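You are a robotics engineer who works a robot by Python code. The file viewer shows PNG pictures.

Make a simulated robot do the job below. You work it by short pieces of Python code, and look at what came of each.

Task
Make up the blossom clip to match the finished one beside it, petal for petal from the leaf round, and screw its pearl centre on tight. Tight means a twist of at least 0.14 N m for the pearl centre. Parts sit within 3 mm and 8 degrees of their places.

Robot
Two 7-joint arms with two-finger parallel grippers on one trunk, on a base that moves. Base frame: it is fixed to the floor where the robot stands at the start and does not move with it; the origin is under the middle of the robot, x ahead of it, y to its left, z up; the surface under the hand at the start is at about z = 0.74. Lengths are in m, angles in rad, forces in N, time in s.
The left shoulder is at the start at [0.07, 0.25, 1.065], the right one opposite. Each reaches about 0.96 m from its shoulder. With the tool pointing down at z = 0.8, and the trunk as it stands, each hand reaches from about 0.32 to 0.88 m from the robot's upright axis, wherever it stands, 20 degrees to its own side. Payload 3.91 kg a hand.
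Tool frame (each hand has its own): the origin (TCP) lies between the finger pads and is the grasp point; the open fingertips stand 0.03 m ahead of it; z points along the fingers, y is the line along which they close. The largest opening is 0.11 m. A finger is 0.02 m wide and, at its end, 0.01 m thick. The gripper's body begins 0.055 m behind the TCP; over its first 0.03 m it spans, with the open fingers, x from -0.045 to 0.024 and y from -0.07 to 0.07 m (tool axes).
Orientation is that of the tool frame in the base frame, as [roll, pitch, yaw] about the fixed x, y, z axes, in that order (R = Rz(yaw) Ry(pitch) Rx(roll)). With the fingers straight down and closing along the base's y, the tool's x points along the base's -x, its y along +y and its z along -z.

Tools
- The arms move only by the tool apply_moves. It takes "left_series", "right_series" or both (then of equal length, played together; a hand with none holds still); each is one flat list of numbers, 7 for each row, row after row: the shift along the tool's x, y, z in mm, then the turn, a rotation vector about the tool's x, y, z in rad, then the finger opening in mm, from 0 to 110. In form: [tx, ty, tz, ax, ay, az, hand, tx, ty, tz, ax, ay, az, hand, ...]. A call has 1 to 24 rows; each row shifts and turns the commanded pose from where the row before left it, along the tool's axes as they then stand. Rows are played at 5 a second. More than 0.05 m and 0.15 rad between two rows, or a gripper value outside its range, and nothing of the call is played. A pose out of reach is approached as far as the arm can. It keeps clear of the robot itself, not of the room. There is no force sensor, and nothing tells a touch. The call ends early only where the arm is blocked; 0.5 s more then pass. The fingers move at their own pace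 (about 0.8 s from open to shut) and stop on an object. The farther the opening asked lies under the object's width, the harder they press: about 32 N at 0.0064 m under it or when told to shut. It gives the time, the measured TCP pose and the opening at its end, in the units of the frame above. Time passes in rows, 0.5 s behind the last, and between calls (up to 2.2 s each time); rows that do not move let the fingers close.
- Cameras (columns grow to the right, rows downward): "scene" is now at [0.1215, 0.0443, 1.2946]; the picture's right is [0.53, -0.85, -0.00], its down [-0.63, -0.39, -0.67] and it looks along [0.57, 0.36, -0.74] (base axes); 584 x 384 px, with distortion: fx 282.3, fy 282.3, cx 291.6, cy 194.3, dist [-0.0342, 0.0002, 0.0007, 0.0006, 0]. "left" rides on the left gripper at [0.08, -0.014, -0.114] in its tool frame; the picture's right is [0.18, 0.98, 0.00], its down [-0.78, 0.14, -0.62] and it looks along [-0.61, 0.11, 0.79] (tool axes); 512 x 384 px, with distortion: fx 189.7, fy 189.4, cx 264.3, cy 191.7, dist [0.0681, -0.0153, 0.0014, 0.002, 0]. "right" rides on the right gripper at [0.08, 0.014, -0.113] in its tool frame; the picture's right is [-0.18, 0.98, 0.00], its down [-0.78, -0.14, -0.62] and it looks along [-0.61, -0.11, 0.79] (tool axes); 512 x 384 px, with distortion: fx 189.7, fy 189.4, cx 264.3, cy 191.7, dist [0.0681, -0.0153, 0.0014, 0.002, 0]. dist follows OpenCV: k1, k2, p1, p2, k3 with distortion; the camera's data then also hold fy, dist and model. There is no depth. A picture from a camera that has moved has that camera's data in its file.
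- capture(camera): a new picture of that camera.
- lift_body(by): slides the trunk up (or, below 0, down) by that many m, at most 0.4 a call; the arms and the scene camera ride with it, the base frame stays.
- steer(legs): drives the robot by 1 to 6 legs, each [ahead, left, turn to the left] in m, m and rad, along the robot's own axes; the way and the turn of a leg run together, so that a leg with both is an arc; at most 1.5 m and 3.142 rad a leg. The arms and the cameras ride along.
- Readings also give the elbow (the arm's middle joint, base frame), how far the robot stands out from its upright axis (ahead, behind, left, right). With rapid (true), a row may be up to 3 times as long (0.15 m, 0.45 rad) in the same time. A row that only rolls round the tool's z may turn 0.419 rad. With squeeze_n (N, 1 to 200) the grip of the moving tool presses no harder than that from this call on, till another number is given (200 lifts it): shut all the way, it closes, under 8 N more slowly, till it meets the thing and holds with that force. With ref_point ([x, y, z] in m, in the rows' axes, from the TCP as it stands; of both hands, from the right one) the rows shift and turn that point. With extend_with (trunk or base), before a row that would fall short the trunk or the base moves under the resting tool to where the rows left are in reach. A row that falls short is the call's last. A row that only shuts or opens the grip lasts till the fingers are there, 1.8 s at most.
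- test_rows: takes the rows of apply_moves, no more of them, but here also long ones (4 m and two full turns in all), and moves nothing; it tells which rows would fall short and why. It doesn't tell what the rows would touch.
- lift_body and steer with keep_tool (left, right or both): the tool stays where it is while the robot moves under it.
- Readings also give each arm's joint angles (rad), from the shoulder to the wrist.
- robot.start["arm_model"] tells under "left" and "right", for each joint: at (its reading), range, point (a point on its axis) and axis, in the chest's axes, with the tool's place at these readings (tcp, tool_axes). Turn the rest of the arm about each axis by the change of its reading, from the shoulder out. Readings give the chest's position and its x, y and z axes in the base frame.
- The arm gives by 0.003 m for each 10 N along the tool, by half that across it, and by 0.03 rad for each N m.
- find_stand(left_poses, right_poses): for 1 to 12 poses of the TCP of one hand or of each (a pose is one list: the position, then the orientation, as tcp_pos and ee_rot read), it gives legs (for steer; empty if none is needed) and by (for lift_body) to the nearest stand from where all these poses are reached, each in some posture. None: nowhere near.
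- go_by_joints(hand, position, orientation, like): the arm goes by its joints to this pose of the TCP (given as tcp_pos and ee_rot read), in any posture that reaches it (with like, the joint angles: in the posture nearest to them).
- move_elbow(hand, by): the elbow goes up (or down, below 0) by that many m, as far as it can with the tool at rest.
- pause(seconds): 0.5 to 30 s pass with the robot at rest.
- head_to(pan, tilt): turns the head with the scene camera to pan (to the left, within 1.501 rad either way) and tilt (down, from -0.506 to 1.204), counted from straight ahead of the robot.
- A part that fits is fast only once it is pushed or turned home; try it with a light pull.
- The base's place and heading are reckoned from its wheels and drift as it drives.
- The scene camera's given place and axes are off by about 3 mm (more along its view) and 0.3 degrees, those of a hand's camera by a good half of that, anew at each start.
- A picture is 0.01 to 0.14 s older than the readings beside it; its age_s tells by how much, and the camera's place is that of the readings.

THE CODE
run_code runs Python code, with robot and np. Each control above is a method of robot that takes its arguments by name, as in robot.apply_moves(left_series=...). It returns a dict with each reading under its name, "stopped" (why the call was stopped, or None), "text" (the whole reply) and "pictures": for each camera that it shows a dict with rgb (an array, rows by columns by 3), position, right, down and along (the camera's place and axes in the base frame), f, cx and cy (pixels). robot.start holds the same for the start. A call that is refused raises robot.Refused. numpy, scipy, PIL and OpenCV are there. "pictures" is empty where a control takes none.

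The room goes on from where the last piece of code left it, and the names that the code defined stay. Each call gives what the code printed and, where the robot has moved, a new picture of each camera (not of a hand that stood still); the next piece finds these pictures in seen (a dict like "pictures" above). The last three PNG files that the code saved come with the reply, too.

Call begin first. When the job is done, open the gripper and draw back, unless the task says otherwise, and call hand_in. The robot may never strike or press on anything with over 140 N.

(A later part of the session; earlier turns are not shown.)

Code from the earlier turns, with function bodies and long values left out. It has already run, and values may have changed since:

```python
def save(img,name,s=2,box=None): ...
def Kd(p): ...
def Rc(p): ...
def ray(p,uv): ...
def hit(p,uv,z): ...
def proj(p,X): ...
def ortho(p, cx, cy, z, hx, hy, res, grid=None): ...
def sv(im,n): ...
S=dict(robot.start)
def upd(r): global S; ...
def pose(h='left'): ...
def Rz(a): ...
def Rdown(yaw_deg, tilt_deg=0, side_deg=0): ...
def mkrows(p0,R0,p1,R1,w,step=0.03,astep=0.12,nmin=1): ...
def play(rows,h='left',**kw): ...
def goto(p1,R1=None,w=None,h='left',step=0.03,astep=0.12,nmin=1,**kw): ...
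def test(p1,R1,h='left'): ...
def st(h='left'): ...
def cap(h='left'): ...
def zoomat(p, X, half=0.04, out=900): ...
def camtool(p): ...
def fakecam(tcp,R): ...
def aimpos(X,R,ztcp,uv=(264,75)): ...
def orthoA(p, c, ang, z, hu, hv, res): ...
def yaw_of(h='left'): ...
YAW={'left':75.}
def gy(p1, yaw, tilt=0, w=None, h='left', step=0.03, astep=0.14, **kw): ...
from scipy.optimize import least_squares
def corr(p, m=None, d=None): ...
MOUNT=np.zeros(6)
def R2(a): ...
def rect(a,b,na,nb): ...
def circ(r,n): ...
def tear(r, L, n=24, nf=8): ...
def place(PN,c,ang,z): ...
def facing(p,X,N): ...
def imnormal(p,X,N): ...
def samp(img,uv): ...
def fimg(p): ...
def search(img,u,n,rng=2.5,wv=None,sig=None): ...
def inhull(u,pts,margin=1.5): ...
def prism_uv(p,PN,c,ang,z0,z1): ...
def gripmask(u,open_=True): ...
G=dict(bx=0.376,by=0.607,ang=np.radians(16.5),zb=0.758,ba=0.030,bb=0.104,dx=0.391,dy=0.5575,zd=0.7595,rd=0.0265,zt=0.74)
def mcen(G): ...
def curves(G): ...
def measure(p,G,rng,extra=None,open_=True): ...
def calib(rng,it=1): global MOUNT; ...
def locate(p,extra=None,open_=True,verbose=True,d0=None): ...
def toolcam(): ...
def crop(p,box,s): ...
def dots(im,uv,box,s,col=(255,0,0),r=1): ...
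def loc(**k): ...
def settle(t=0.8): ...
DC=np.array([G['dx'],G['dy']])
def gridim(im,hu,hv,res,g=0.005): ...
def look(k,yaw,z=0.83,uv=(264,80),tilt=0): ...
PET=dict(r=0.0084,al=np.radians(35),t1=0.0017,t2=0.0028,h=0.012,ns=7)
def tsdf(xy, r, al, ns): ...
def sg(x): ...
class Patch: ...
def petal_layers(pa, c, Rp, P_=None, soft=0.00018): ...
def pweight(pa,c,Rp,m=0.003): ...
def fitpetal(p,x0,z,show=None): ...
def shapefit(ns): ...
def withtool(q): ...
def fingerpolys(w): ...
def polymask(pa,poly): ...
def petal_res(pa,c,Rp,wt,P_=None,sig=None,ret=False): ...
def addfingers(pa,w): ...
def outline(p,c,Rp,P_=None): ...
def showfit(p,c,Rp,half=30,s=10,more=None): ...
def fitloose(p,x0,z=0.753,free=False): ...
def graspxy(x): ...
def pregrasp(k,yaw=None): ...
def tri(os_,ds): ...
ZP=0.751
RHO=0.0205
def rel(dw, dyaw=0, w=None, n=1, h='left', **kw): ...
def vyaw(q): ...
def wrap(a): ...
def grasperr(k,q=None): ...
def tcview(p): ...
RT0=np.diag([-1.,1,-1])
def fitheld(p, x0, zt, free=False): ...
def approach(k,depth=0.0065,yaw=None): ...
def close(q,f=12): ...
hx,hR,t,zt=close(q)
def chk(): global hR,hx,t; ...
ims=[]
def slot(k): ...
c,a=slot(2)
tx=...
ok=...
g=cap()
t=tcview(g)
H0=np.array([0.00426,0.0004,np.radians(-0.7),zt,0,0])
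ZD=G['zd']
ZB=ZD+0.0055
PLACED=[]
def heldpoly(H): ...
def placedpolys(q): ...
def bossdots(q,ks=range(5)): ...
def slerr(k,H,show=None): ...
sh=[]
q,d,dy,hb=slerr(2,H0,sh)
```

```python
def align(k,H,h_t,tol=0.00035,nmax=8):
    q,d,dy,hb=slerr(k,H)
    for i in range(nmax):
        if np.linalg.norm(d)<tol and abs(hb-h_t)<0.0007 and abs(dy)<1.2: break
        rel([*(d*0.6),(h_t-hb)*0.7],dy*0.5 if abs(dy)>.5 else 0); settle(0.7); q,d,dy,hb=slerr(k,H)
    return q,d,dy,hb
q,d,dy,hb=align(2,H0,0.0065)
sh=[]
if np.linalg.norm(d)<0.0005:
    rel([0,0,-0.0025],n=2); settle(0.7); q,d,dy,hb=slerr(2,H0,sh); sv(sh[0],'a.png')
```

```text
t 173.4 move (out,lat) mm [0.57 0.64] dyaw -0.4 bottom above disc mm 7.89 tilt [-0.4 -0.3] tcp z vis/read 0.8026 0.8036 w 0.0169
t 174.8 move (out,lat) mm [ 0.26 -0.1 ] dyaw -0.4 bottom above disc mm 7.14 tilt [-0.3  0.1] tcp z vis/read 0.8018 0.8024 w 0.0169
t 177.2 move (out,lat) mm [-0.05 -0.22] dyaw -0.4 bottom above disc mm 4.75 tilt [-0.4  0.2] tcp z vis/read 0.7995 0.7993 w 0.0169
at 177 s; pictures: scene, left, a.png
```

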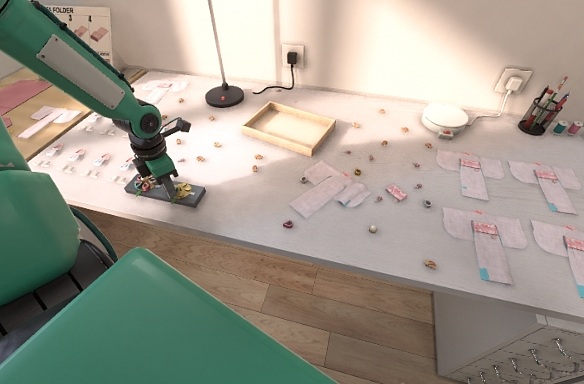

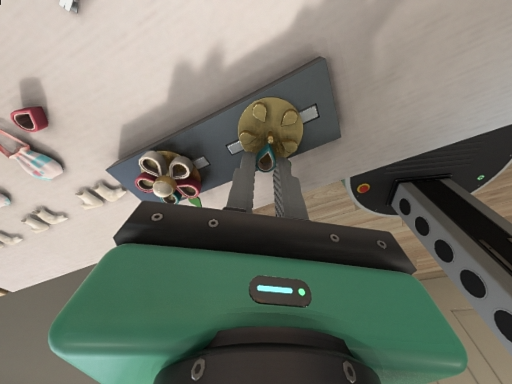

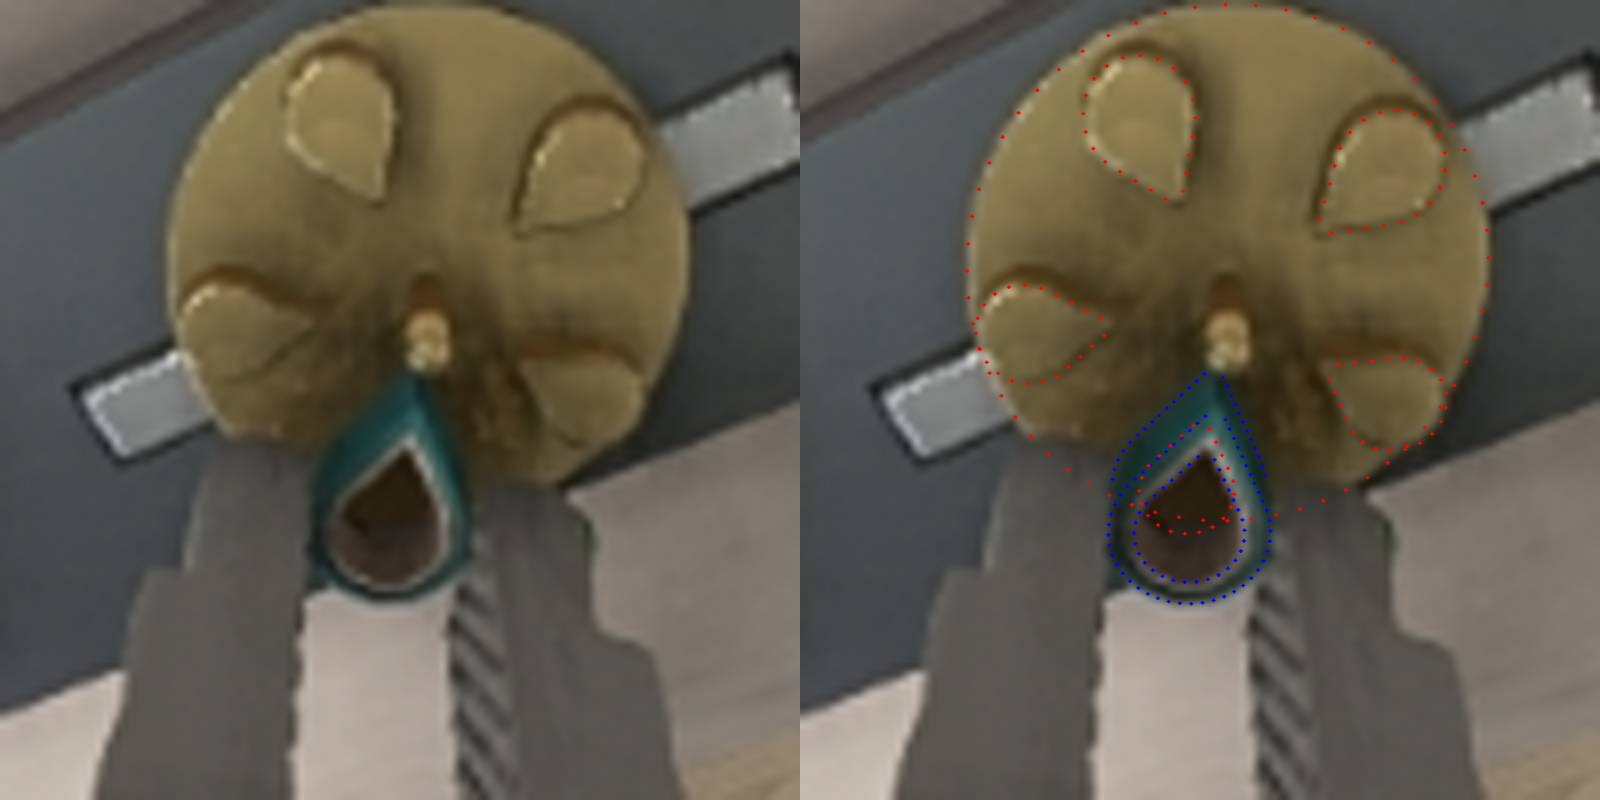

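```python
sh=[]
for i in range(2):
    rel([0,0,-0.002],n=2); settle(0.7); q,d,dy,hb=slerr(2,H0,sh)
sv(np.vstack(sh),'a.png')
```

```text
t 178.9 move (out,lat) mm [ 0.56 -0.08] dyaw -0.3 bottom above disc mm 2.73 tilt [-0.5 -0.2] tcp z vis/read 0.7974 0.7961 w 0.0169
t 180.4 move (out,lat) mm [ 0.34 -0.68] dyaw -0.4 bottom above disc mm 0.67 tilt [-0.3  0.2] tcp z vis/read 0.7954 0.7956 w 0.0169
at 180 s; pictures: scene, left, a.png
```

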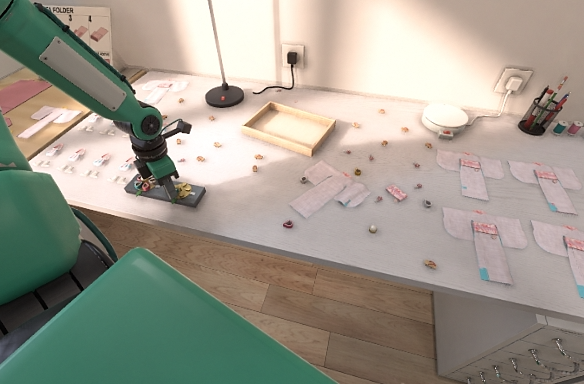

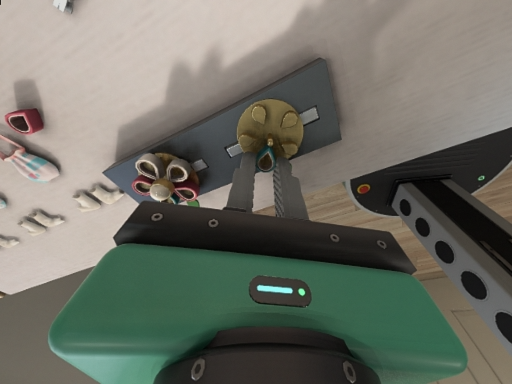

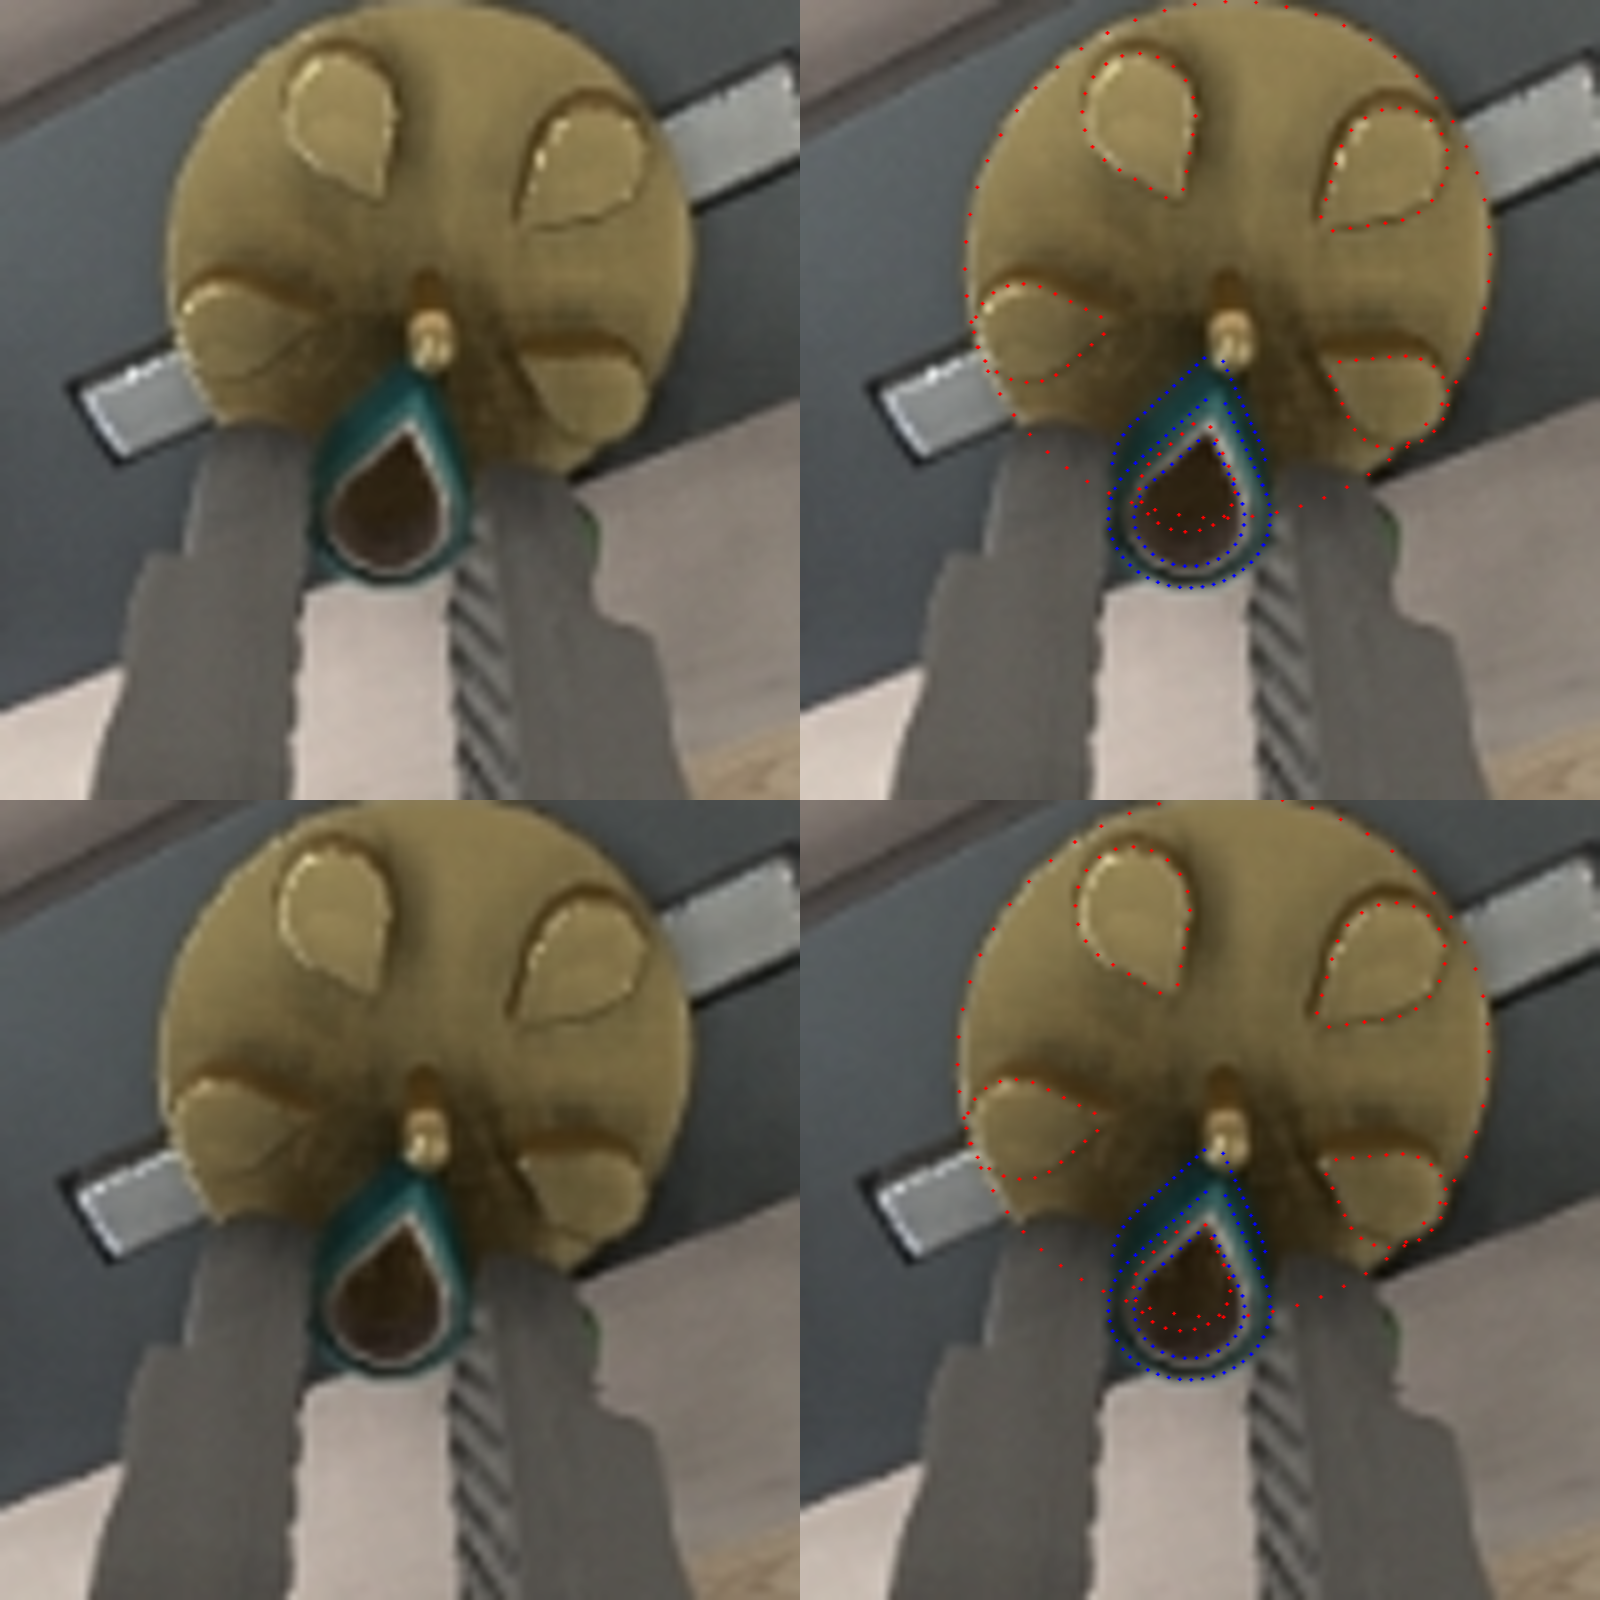

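```python
rel([*(d*0.5),-0.002],n=2); settle(0.7); q,d,dy,hb=slerr(2,H0)
rel([0,0,-0.001],n=1); settle(0.7); q,d,dy,hb=slerr(2,H0)
rel([0,0,0.001],w=24,n=3); settle(0.6)
rel([0,0,0.03],n=4); PLACED=[2]
def inspect(ks=None,name='a.png'):
    settle(0.6); p=cap(); q=locate(p,extra=fingerpolys(p['w'])+placedpolys(corr(p)),open_=False)
    u=np.round(proj(q,[*DC,ZB])[0]).astype(int); box=(u[0]-50,max(u[1]-50,0),u[0]+50,max(u[1]-50,0)+100)
    a_=crop(p,box,8); b=a_.copy()
    for k in PLACED:
        c,a=slot(k); dots(b,outline(q,np.r_[c,ZD+0.01],Rz(a)),box,8,(0,0,255),1.3)
    sv(np.hstack([a_,b]),name); return q
c,a=slot(2); rel([*(0.012*np.array([np.cos(a),np.sin(a)])),0],w=60,n=2)
q=inspect()
```

```text
t 181.6 move (out,lat) mm [-0.12 -0.51] dyaw -0.4 bottom above disc mm -0.21 tilt [-0.3  0.2] tcp z vis/read 0.7945 0.7948 w 0.0169
t 182.6 move (out,lat) mm [ 0.15 -0.52] dyaw -0.4 bottom above disc mm -0.31 tilt [-0.2  0.2] tcp z vis/read 0.7944 0.7947 w 0.0169
n 128 med 0.1 d [-0.02  0.3   0.04 -0.02 -0.12 -0.2 ] tcp vis [355.47 568.29 823.1 ] read [356.  566.9 823.9]
at 187 s; pictures: scene, left, a.png
```

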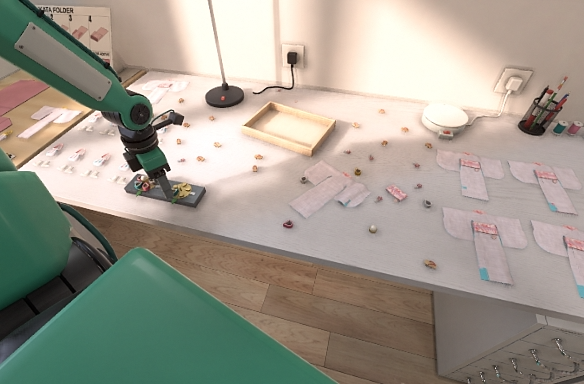

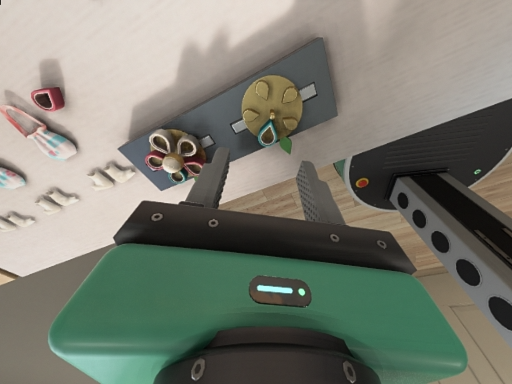

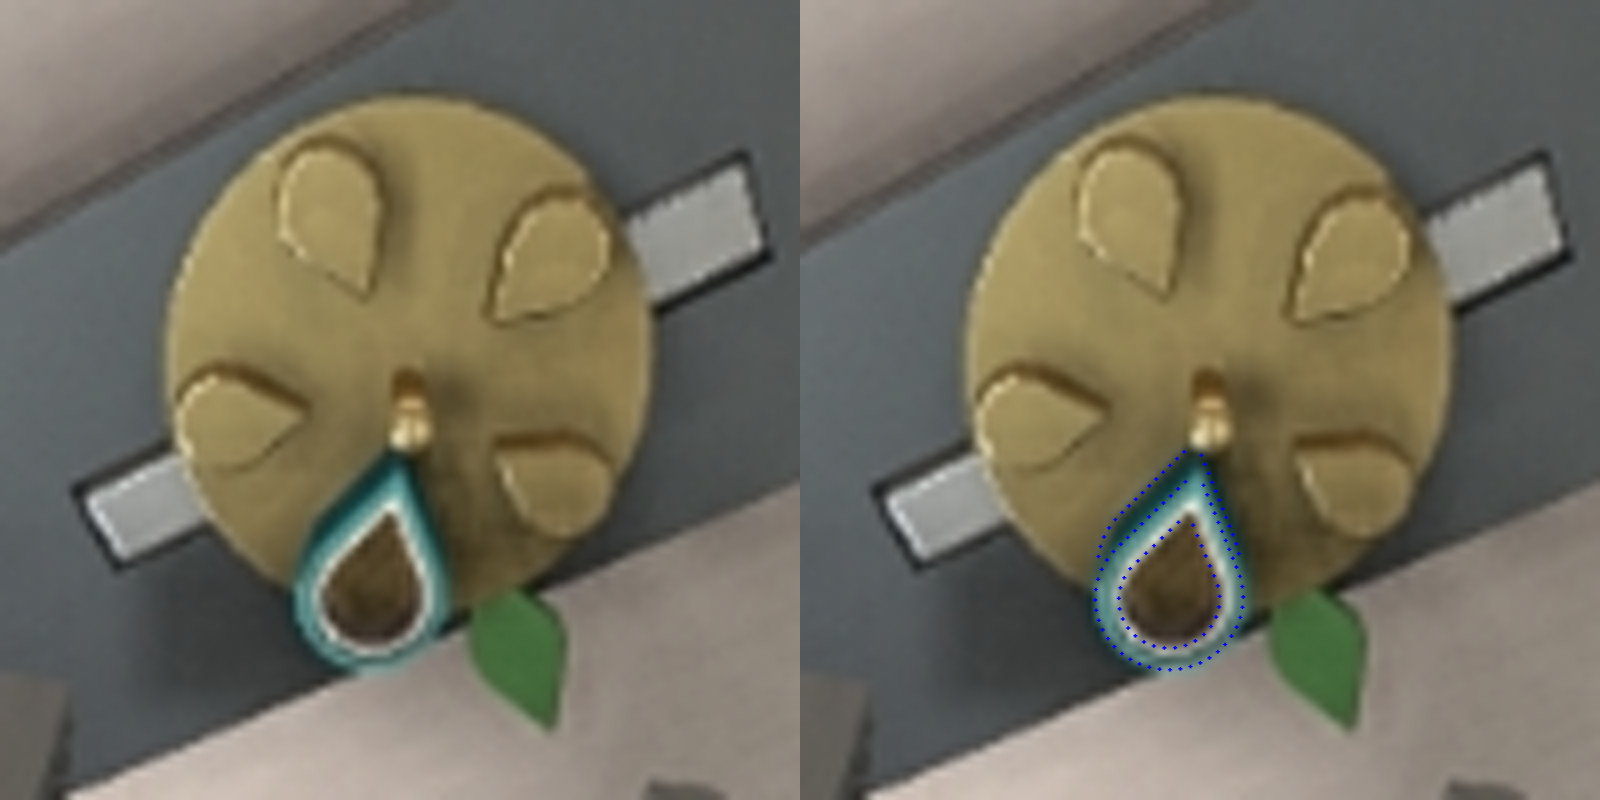

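```python
OFF=0.005
gy([0.38,0.62,0.86],130); st()
gy([0.41,0.75,0.86],122); st()
q,y=approach('red1',depth=0.0048); st()
sv(showfit(q,np.array([y[0],y[1],ZP]),Rz(y[2])),'a.png')
```

```text
left t 188.2 p [0.3792 0.622  0.8591] yaw/pitch/roll [129.64   0.17   0.26] w 0.0598 q [-0.059, 2.208, -0.618, 1.894, 2.154, -0.831, 2.161]
left t 189.7 p [0.4085 0.7511 0.8596] yaw/pitch/roll [1.2236e+02 1.7000e-01 9.0000e-02] w 0.0598 q [-0.115, 2.0, -0.506, 1.445, 2.15, -1.065, 1.766]
petal [0.4186 0.7572] 122.0 e 10.6 | move (out,lat) mm [-1.84  0.33] dyaw 0.1 z vis/read 0.7951 0.796
petal [0.4179 0.7571] 122.0 e 9.2 | move (out,lat) mm [ 2.06 -0.43] dyaw 0.0 z vis/read 0.7802 0.7813
petal [0.4173 0.7569] 122.1 e 11.5 | move (out,lat) mm [ 0.98 -0.87] dyaw 0.1 z vis/read 0.776 0.7757
petal [0.4184 0.7573] 121.9 e 10.4 | move (out,lat) mm [ 0.95 -0.65] dyaw -0.1 z vis/read 0.7766 0.7766
petal [0.4169 0.7575] 122.1 e 10.6 | move (out,lat) mm [ 0.23 -0.32] dyaw 0.1 z vis/read 0.7765 0.7766
left t 198.0 p [0.4145 0.7608 0.7766] yaw/pitch/roll [ 1.219e+02  2.300e-01 -3.000e-02] w 0.0242 q [-0.325, 1.871, -0.361, 1.372, 2.072, -0.983, 1.77]
at 198 s; pictures: scene, left, a.png
```

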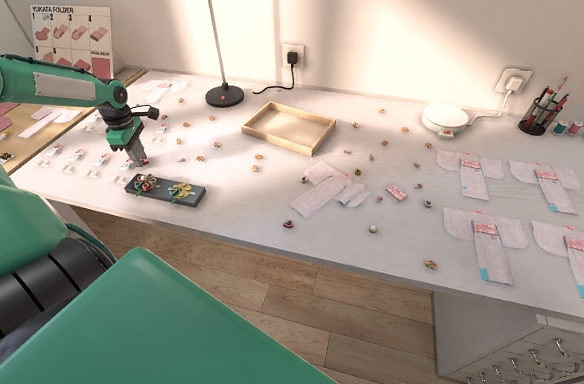

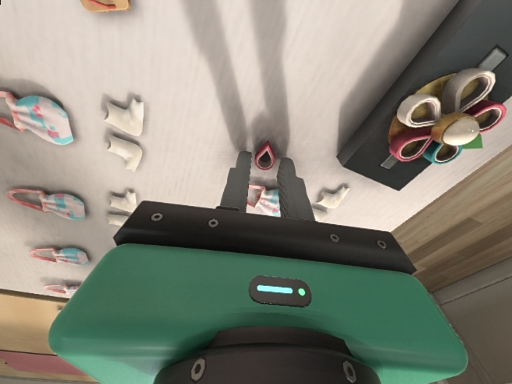

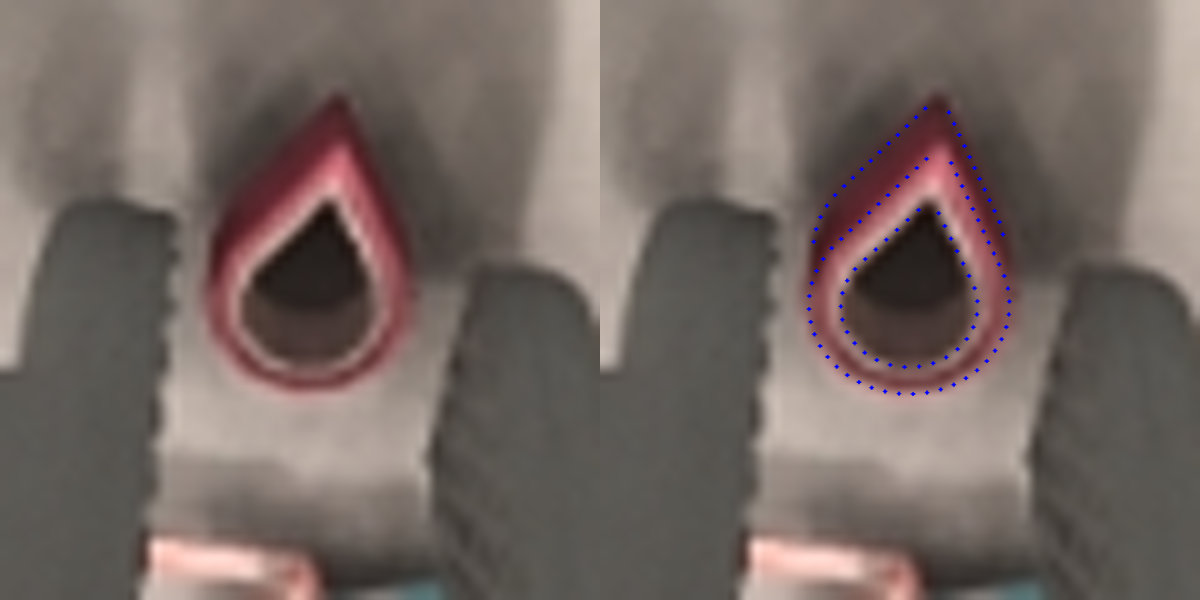

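```python
hx,hR,t,zt=close(q); Hs=[hx.copy()]; ims=[showfit(t,hx[[0,1,3]],hR,22,8)[:,:352]]
rel([0,0,0.005],n=2); settle(0.5); ok=chk(); Hs.append(hx.copy())
if ok: settle(4); ok=chk(); Hs.append(hx.copy())
if ok: gy([0.45,0.68,0.785],100,step=0.02,astep=0.1); settle(0.5); ok=chk(); Hs.append(hx.copy())
if ok: gy([0.455,0.60,0.785],89,step=0.02,astep=0.1); settle(0.5); ok=chk(); Hs.append(hx.copy())
sv(np.hstack(ims),'a.png')
```

```text
held: x,y,z mm [ 4.74  0.53 25.45] turn 1.4 tilts [0. 0.] e 9.7 w 0.0171
t 202.3 held: x,y,z mm [ 4.71  0.44 25.45] turn 2.5 tilts [0. 0.] e 12.5 w 0.0171
t 206.3 held: x,y,z mm [ 4.72  0.45 25.45] turn 2.9 tilts [0. 0.] e 12.0 w 0.0171
t 208.3 held: x,y,z mm [ 4.63  0.55 25.45] turn 1.1 tilts [0. 0.] e 11.9 w 0.0171
t 210.5 held: x,y,z mm [ 4.69  0.48 25.45] turn 1.0 tilts [0. 0.] e 13.9 w 0.0171
at 210 s; pictures: scene, left, a.png
```

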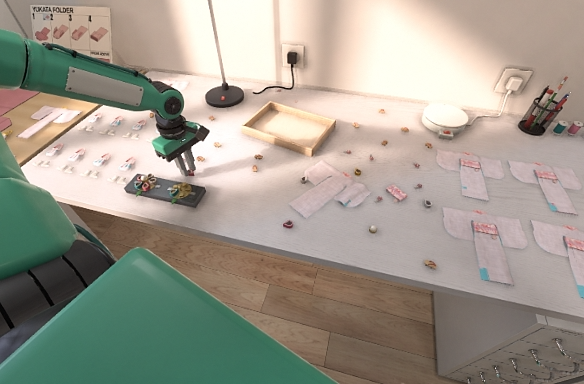

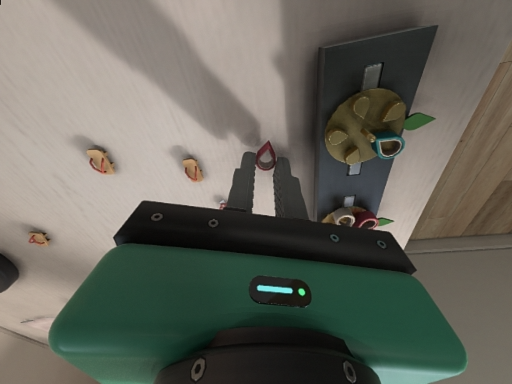

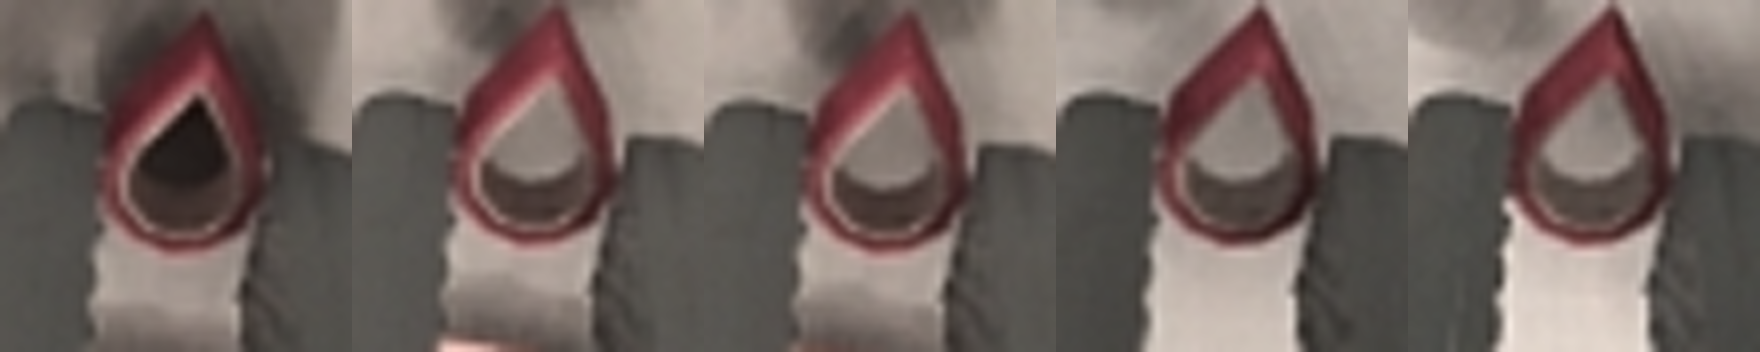

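```python
H0=np.median(Hs,0); H0[2]=np.radians(1.2); print(H0)
def hover(k,H,yaw):
    c,a=slot(k); z=ZD+0.022+H[3]+0.01
    p0,_=pose(); gy([p0[0],p0[1],z],YAW['left'],step=0.02)
    tx=c+H[0]*np.array([np.cos(a),np.sin(a)])
    gy([*tx,z],yaw-np.degrees(H[2]),step=0.02,astep=0.1); settle(0.7)
    assert S['left_width']>0.015
    q,d,dy,hb=slerr(k,H)
    rel([*d,0.0125-hb],dy,n=3); settle(0.7); q,d,dy,hb=slerr(k,H)
    rel([*(d*0.6),0.008-hb],dy*0.6,n=2); settle(0.7)
    return align(k,H,0.0065)
q,d,dy,hb=hover(1,H0,89.3); st()
sh=[]
if np.linalg.norm(d)<0.0005:
    rel([0,0,0.0042-hb],n=2); settle(0.7)
q,d,dy,hb=slerr(1,H0,sh); sv(sh[0],'a.png')
```

```text
[0.0047064  0.00048256 0.02094395 0.02544918 0.         0.        ]
t 213.4 move (out,lat) mm [-2.48  0.41] dyaw 0.0 bottom above disc mm 24.29 tilt [0.2 0.3] tcp z vis/read 0.8213 0.8204 w 0.0171
t 215.0 move (out,lat) mm [-0.23  0.05] dyaw 0.1 bottom above disc mm 11.85 tilt [0.4 0.2] tcp z vis/read 0.8089 0.8098 w 0.0171
t 216.5 move (out,lat) mm [0.2  0.05] dyaw 0.1 bottom above disc mm 8.26 tilt [0.3 0.3] tcp z vis/read 0.8053 0.8051 w 0.0171
t 217.7 move (out,lat) mm [-0.4  -0.72] dyaw 0.1 bottom above disc mm 6.82 tilt [0.2 0.2] tcp z vis/read 0.8038 0.8042 w 0.0171
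t 219.1 move (out,lat) mm [0.46 0.08] dyaw 0.1 bottom above disc mm 6.95 tilt [0.3 0. ] tcp z vis/read 0.804 0.8031 w 0.0171
t 220.5 move (out,lat) mm [ 0.3  -0.28] dyaw 0.0 bottom above disc mm 6.93 tilt [0.2 0.3] tcp z vis/read 0.804 0.8034 w 0.0171
t 221.9 move (out,lat) mm [-0.03  0.45] dyaw 0.1 bottom above disc mm 5.87 tilt [0.3 0.1] tcp z vis/read 0.8029 0.8026 w 0.0171
t 223.6 move (out,lat) mm [-0.18  0.01] dyaw 0.0 bottom above disc mm 6.0 tilt [0.  0.2] tcp z vis/read 0.803 0.803 w 0.0171
left t 223.6 p [0.3899 0.5821 0.803 ] yaw/pitch/roll [ 8.804e+01 -6.000e-02 -2.100e-01] w 0.0171 q [-0.113, 2.042, -0.513, 1.955, 1.866, -0.84, 1.709]
t 225.2 move (out,lat) mm [ 0.33 -0.09] dyaw -0.1 bottom above disc mm 4.87 tilt [ 0.1 -0.1] tcp z vis/read 0.8019 0.8018 w 0.0171
at 225 s; pictures: scene, left, a.png
```

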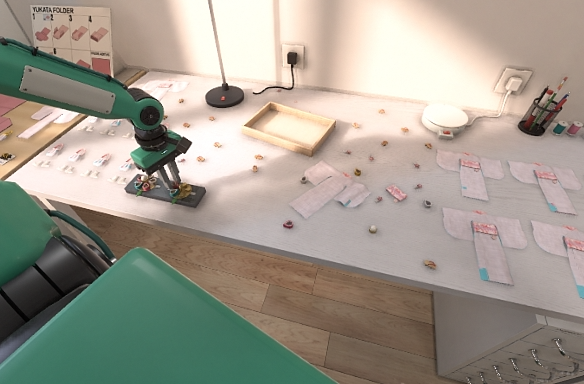

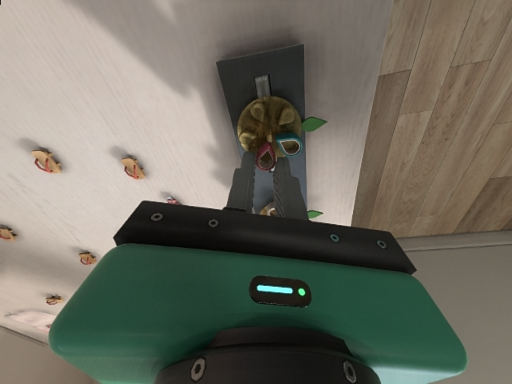

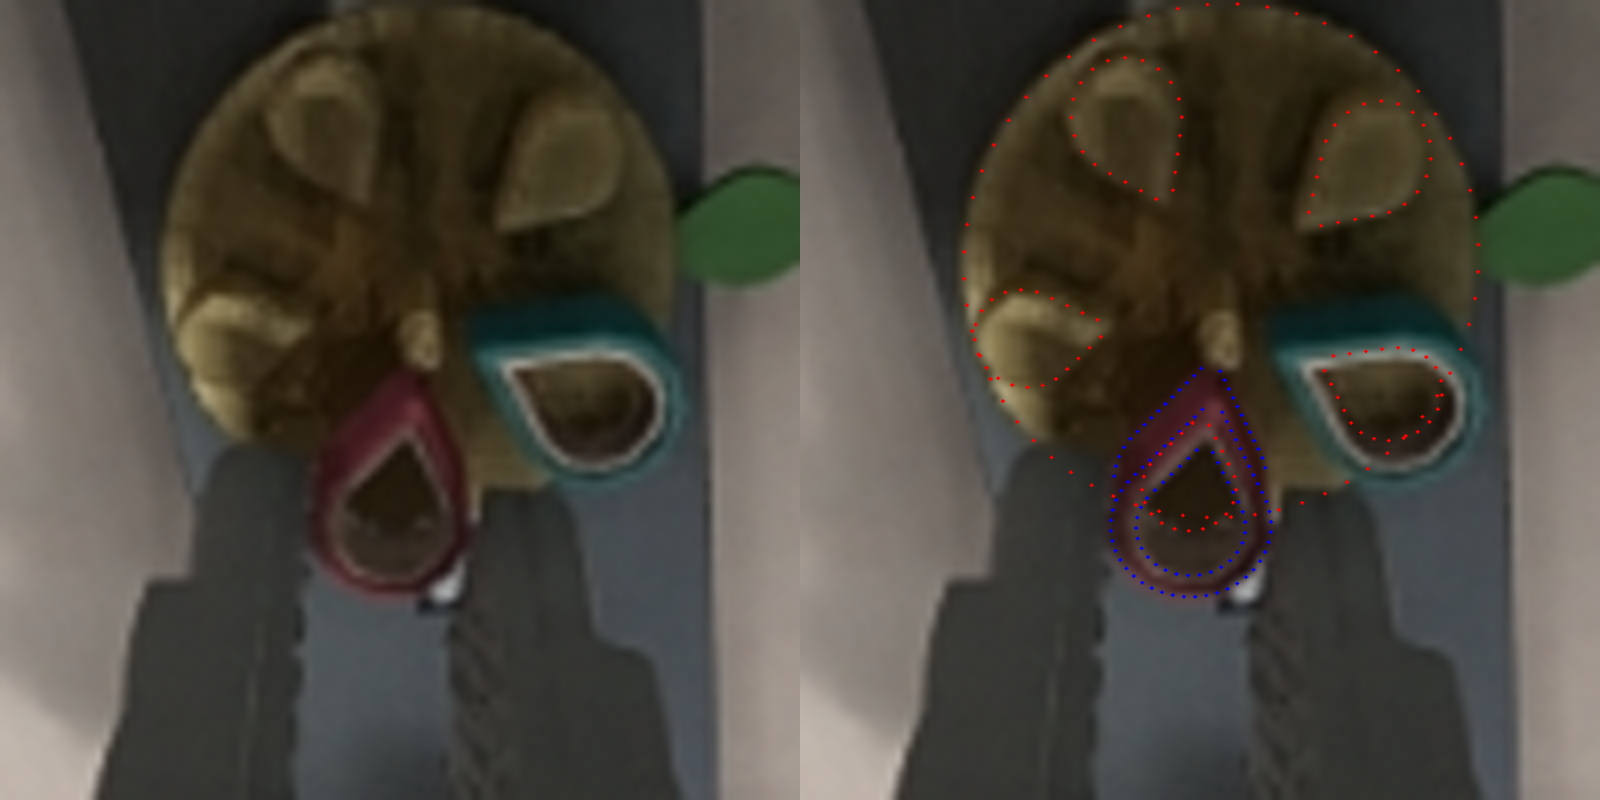

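```python
def lower(k,H,d,hb,sh):
    for i in range(4):
        h0=hb; stp=min(0.002,hb+0.0015)
        rel([*(d*0.4),-stp],n=2); settle(0.7); q,d,dy,hb=slerr(k,H,sh)
        if hb<0.0003 or h0-hb<0.0006: break
    return q,d,dy,hb
sh=[]; q,d,dy,hb=lower(1,H0,d,hb,sh); sv(np.vstack(sh[-2:]),'a.png')
```

```text
t 226.6 move (out,lat) mm [0.18 0.63] dyaw 0.1 bottom above disc mm 2.99 tilt [ 0.1 -0.3] tcp z vis/read 0.8 0.7995 w 0.0171
t 228.2 move (out,lat) mm [0.28 0.02] dyaw 0.0 bottom above disc mm 1.51 tilt [ 0.2 -0.2] tcp z vis/read 0.7985 0.7974 w 0.0171
t 229.7 move (out,lat) mm [-0.36  0.28] dyaw -0.1 bottom above disc mm -0.78 tilt [0.3 0.2] tcp z vis/read 0.7962 0.7965 w 0.0171
at 230 s; pictures: scene, left, a.png
```

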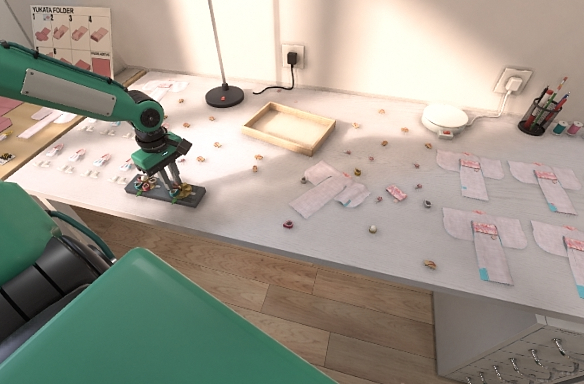

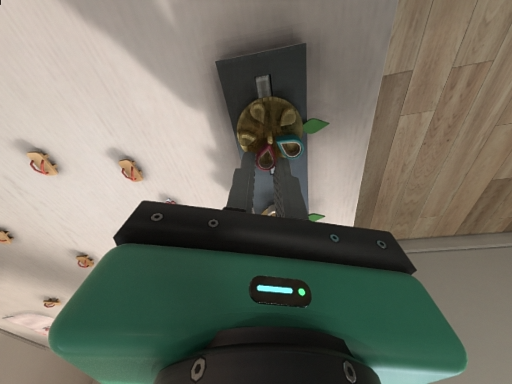

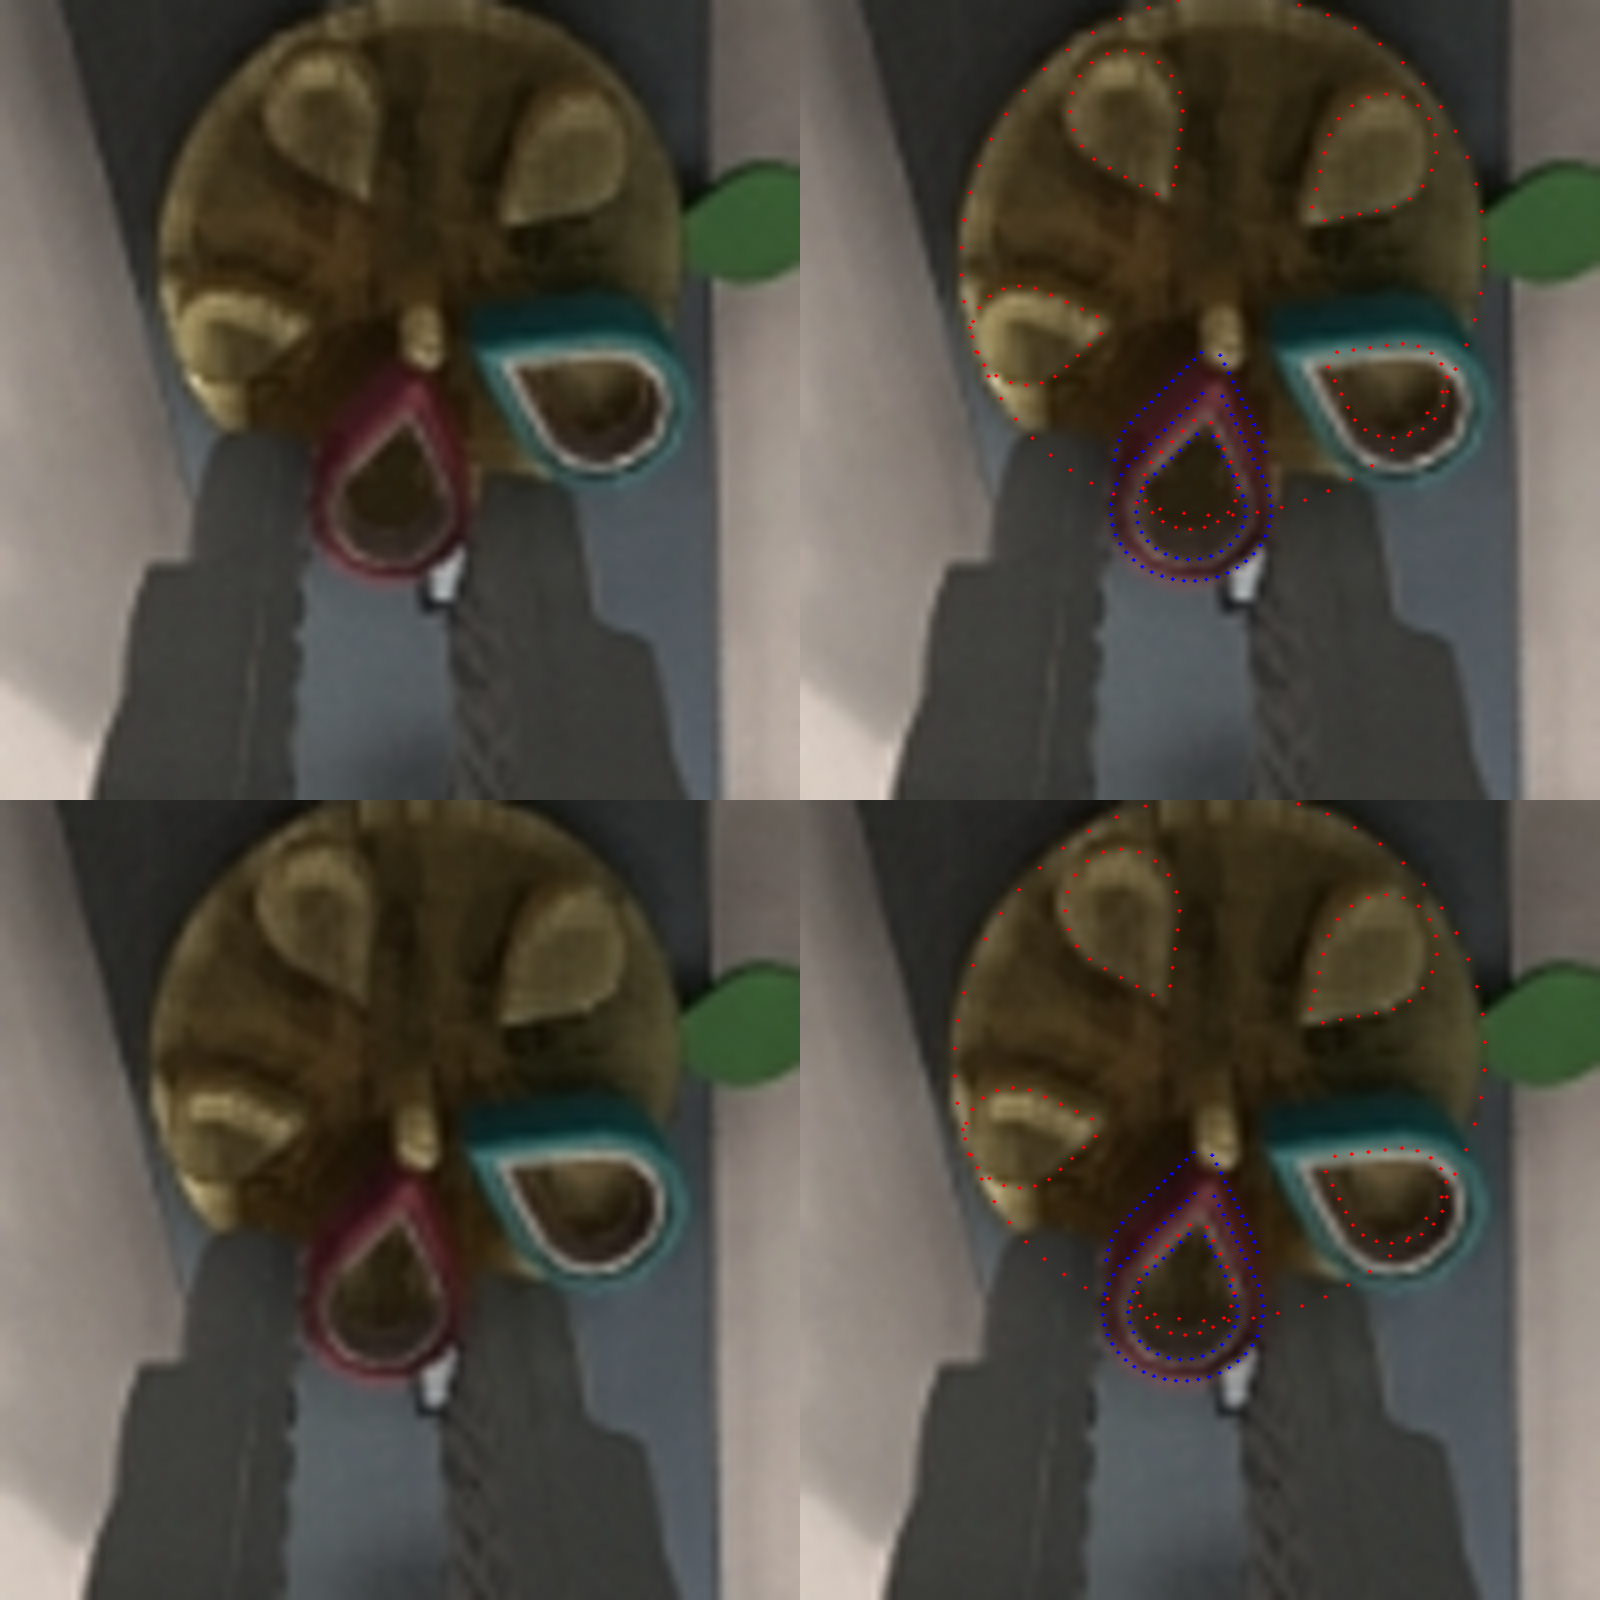

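```python
def finish(k,H,d):
    rel([*(d*0.4),-0.0015],n=1); settle(0.7); q,d,dy,hb=slerr(k,H)
    rel([0,0,0.001],w=21.5,n=3); settle(0.6); print('w',S['left_width'])
    rel([0,0,0.008],n=3); rel([0,0,0.02],n=2); PLACED.append(k)
    c,a=slot(k); rel([*(0.012*np.array([np.cos(a),np.sin(a)])),0],w=60,n=2)
    return inspect()
q=finish(1,H0,d)
```

```text
t 230.7 move (out,lat) mm [-0.37  0.3 ] dyaw -0.1 bottom above disc mm -0.81 tilt [0.2 0.1] tcp z vis/read 0.7962 0.7965 w 0.0171
w 0.0212
n 88 med 0.26 d [ 0.08 -0.18  1.06 -0.12 -0.09  0.39] tcp vis [389.4  594.9  821.43] read [389.1 594.  820.7]
at 236 s; pictures: scene, left, a.png
```

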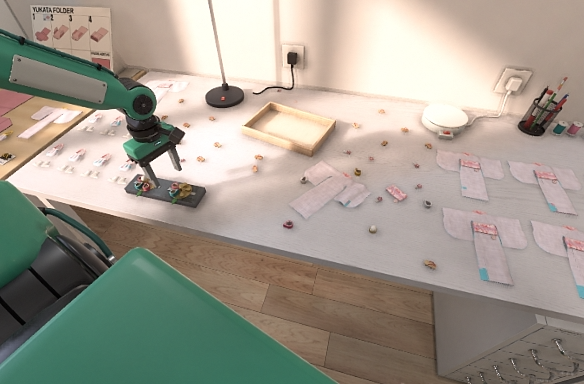

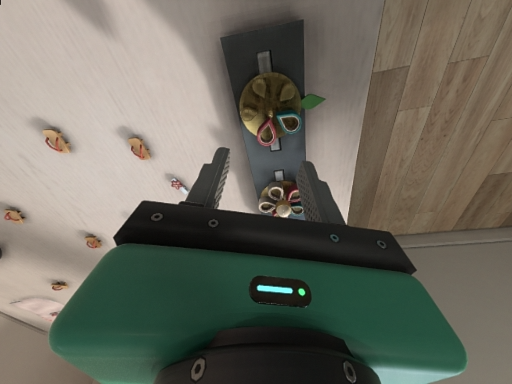

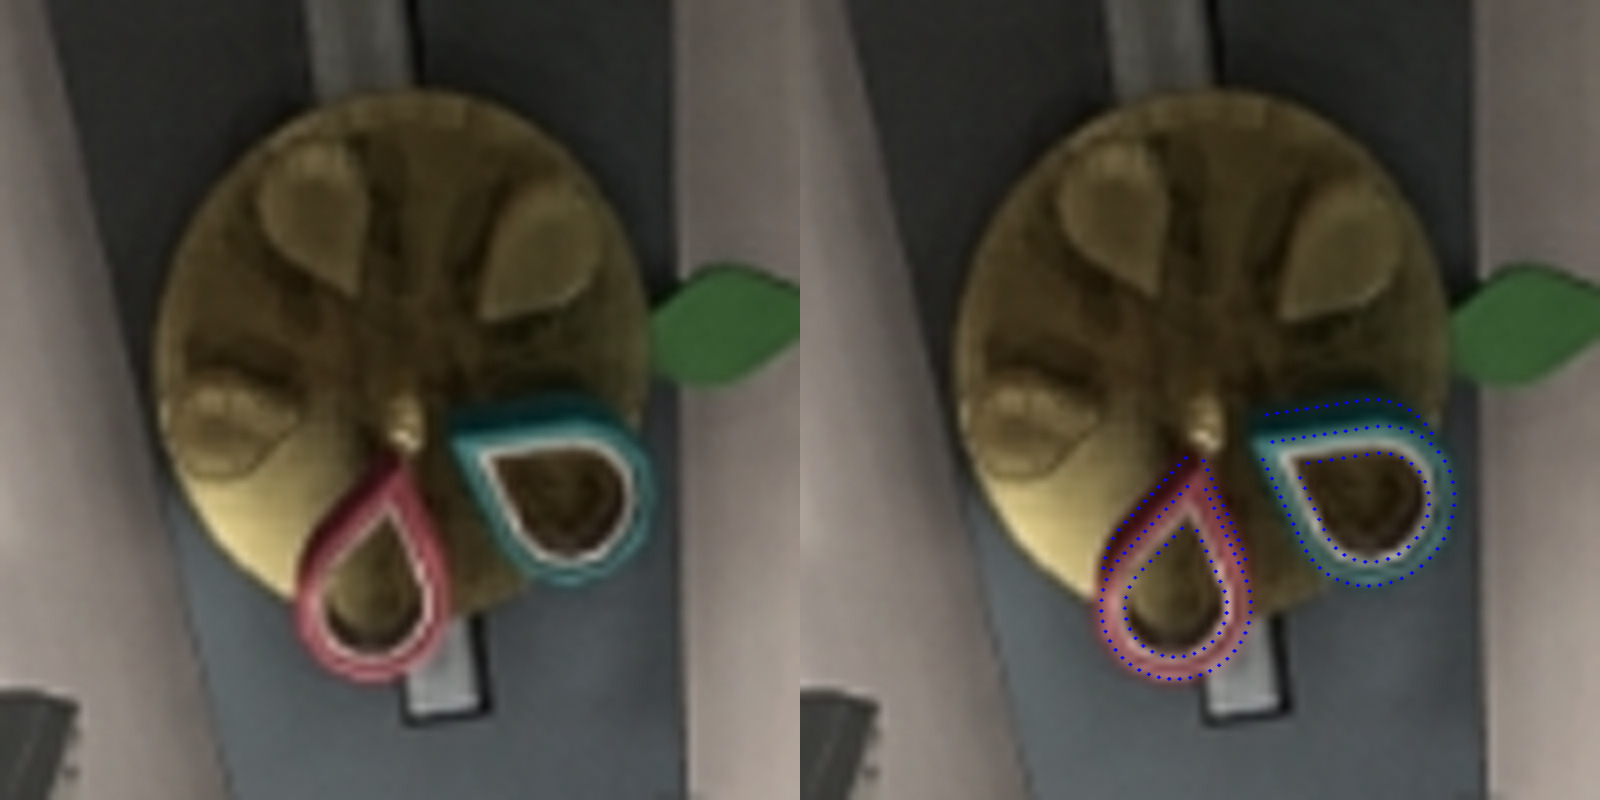

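```python
DC0=DC.copy()
def locate(p,extra=None,open_=True,verbose=True,d0=None):
    global DC
    fimg(p); d=np.zeros(8)
    g=dict(G); g['dx'],g['dy']=DC
    X,_,labs=curves(g); isd=(labs>=2)[:,None]
    for rng in (3.5,2,1.5):
        g2=dict(g); g2['dx']+=d[6]; g2['dy']+=d[7]
        idx,uo,n,lab=measure(corr(p,MOUNT,d[:6]),g2,rng,extra,open_)
        def f(x,raw=False):
            e=((proj(corr(p,MOUNT,x[:6]),(X+isd*np.r_[x[6:8],0])[idx])-uo)*n).sum(1)
            if raw: return e
            e=e/0.3*np.where(lab==1,0.5,1)
            return np.r_[np.sign(e)*np.sqrt(2*np.log1p(e*e/2))*0.6,x[:3]/0.0007,x[3:6]/0.001,x[6:]/0.0005]
        s=least_squares(f,d,x_scale=1e-3); d=s.x
    q=withtool(corr(p,MOUNT,d[:6])); e=f(d,True); DC=DC+d[6:]; q['med']=np.median(abs(e))
    if verbose: print('n',len(idx),(lab>=2).sum(),'med',q['med'].round(2),'d',(d[:6]*1000).round(2),'disc shift',((DC-DC0)@R2(G['ang'])*1000).round(2),'tcp vis',(q['tcpv']*1000).round(2),'read',(p['tcp']*1000).round(1))
    return q
q=inspect()
gy([0.45,0.55,0.85],60); gy([0.56,0.36,0.85],-60,w=30); st()
q,y=approach('wh1',depth=0.0052); st()
sv(showfit(q,np.array([y[0],y[1],ZP]),Rz(y[2])),'b.png')
```

```text
n 87 33 med 0.12 d [ 0.17 -0.37  0.88 -0.18 -0.1   0.33] disc shift [ 0.36 -0.79] tcp vis [389.58 594.73 821.26] read [389.2 593.9 820.7]
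left t 241.5 p [0.5592 0.3599 0.8505] yaw/pitch/roll [-60.19  -0.29  -0.26] w 0.0301 q [-0.894, 2.283, 0.564, 1.833, 1.918, -1.045, -0.393]
petal [0.6047 0.3137] -173.4 e 13.2 | move (out,lat) mm [-0.08  1.4 ] dyaw -1.1 z vis/read 0.7964 0.7977
petal [0.6041 0.3122] -173.8 e 12.5 | move (out,lat) mm [ 2.62 -0.01] dyaw -0.5 z vis/read 0.7786 0.7788
petal [0.6065 0.3125] -171.0 e 8.4 | move (out,lat) mm [-1.    0.28] dyaw 2.8 z vis/read 0.7761 0.7762
petal [0.6049 0.3116] -172.0 e 11.7 | move (out,lat) mm [-0.28  0.12] dyaw 1.8 z vis/read 0.7748 0.7757
left t 250.5 p [0.6004 0.3117 0.7757] yaw/pitch/roll [-1.7381e+02  2.3000e-01  3.0000e-02] w 0.0238 q [-1.166, 2.41, 0.7, 1.7, 1.838, -0.962, -2.278]
at 250 s; pictures: scene, left, a.png, b.png
```

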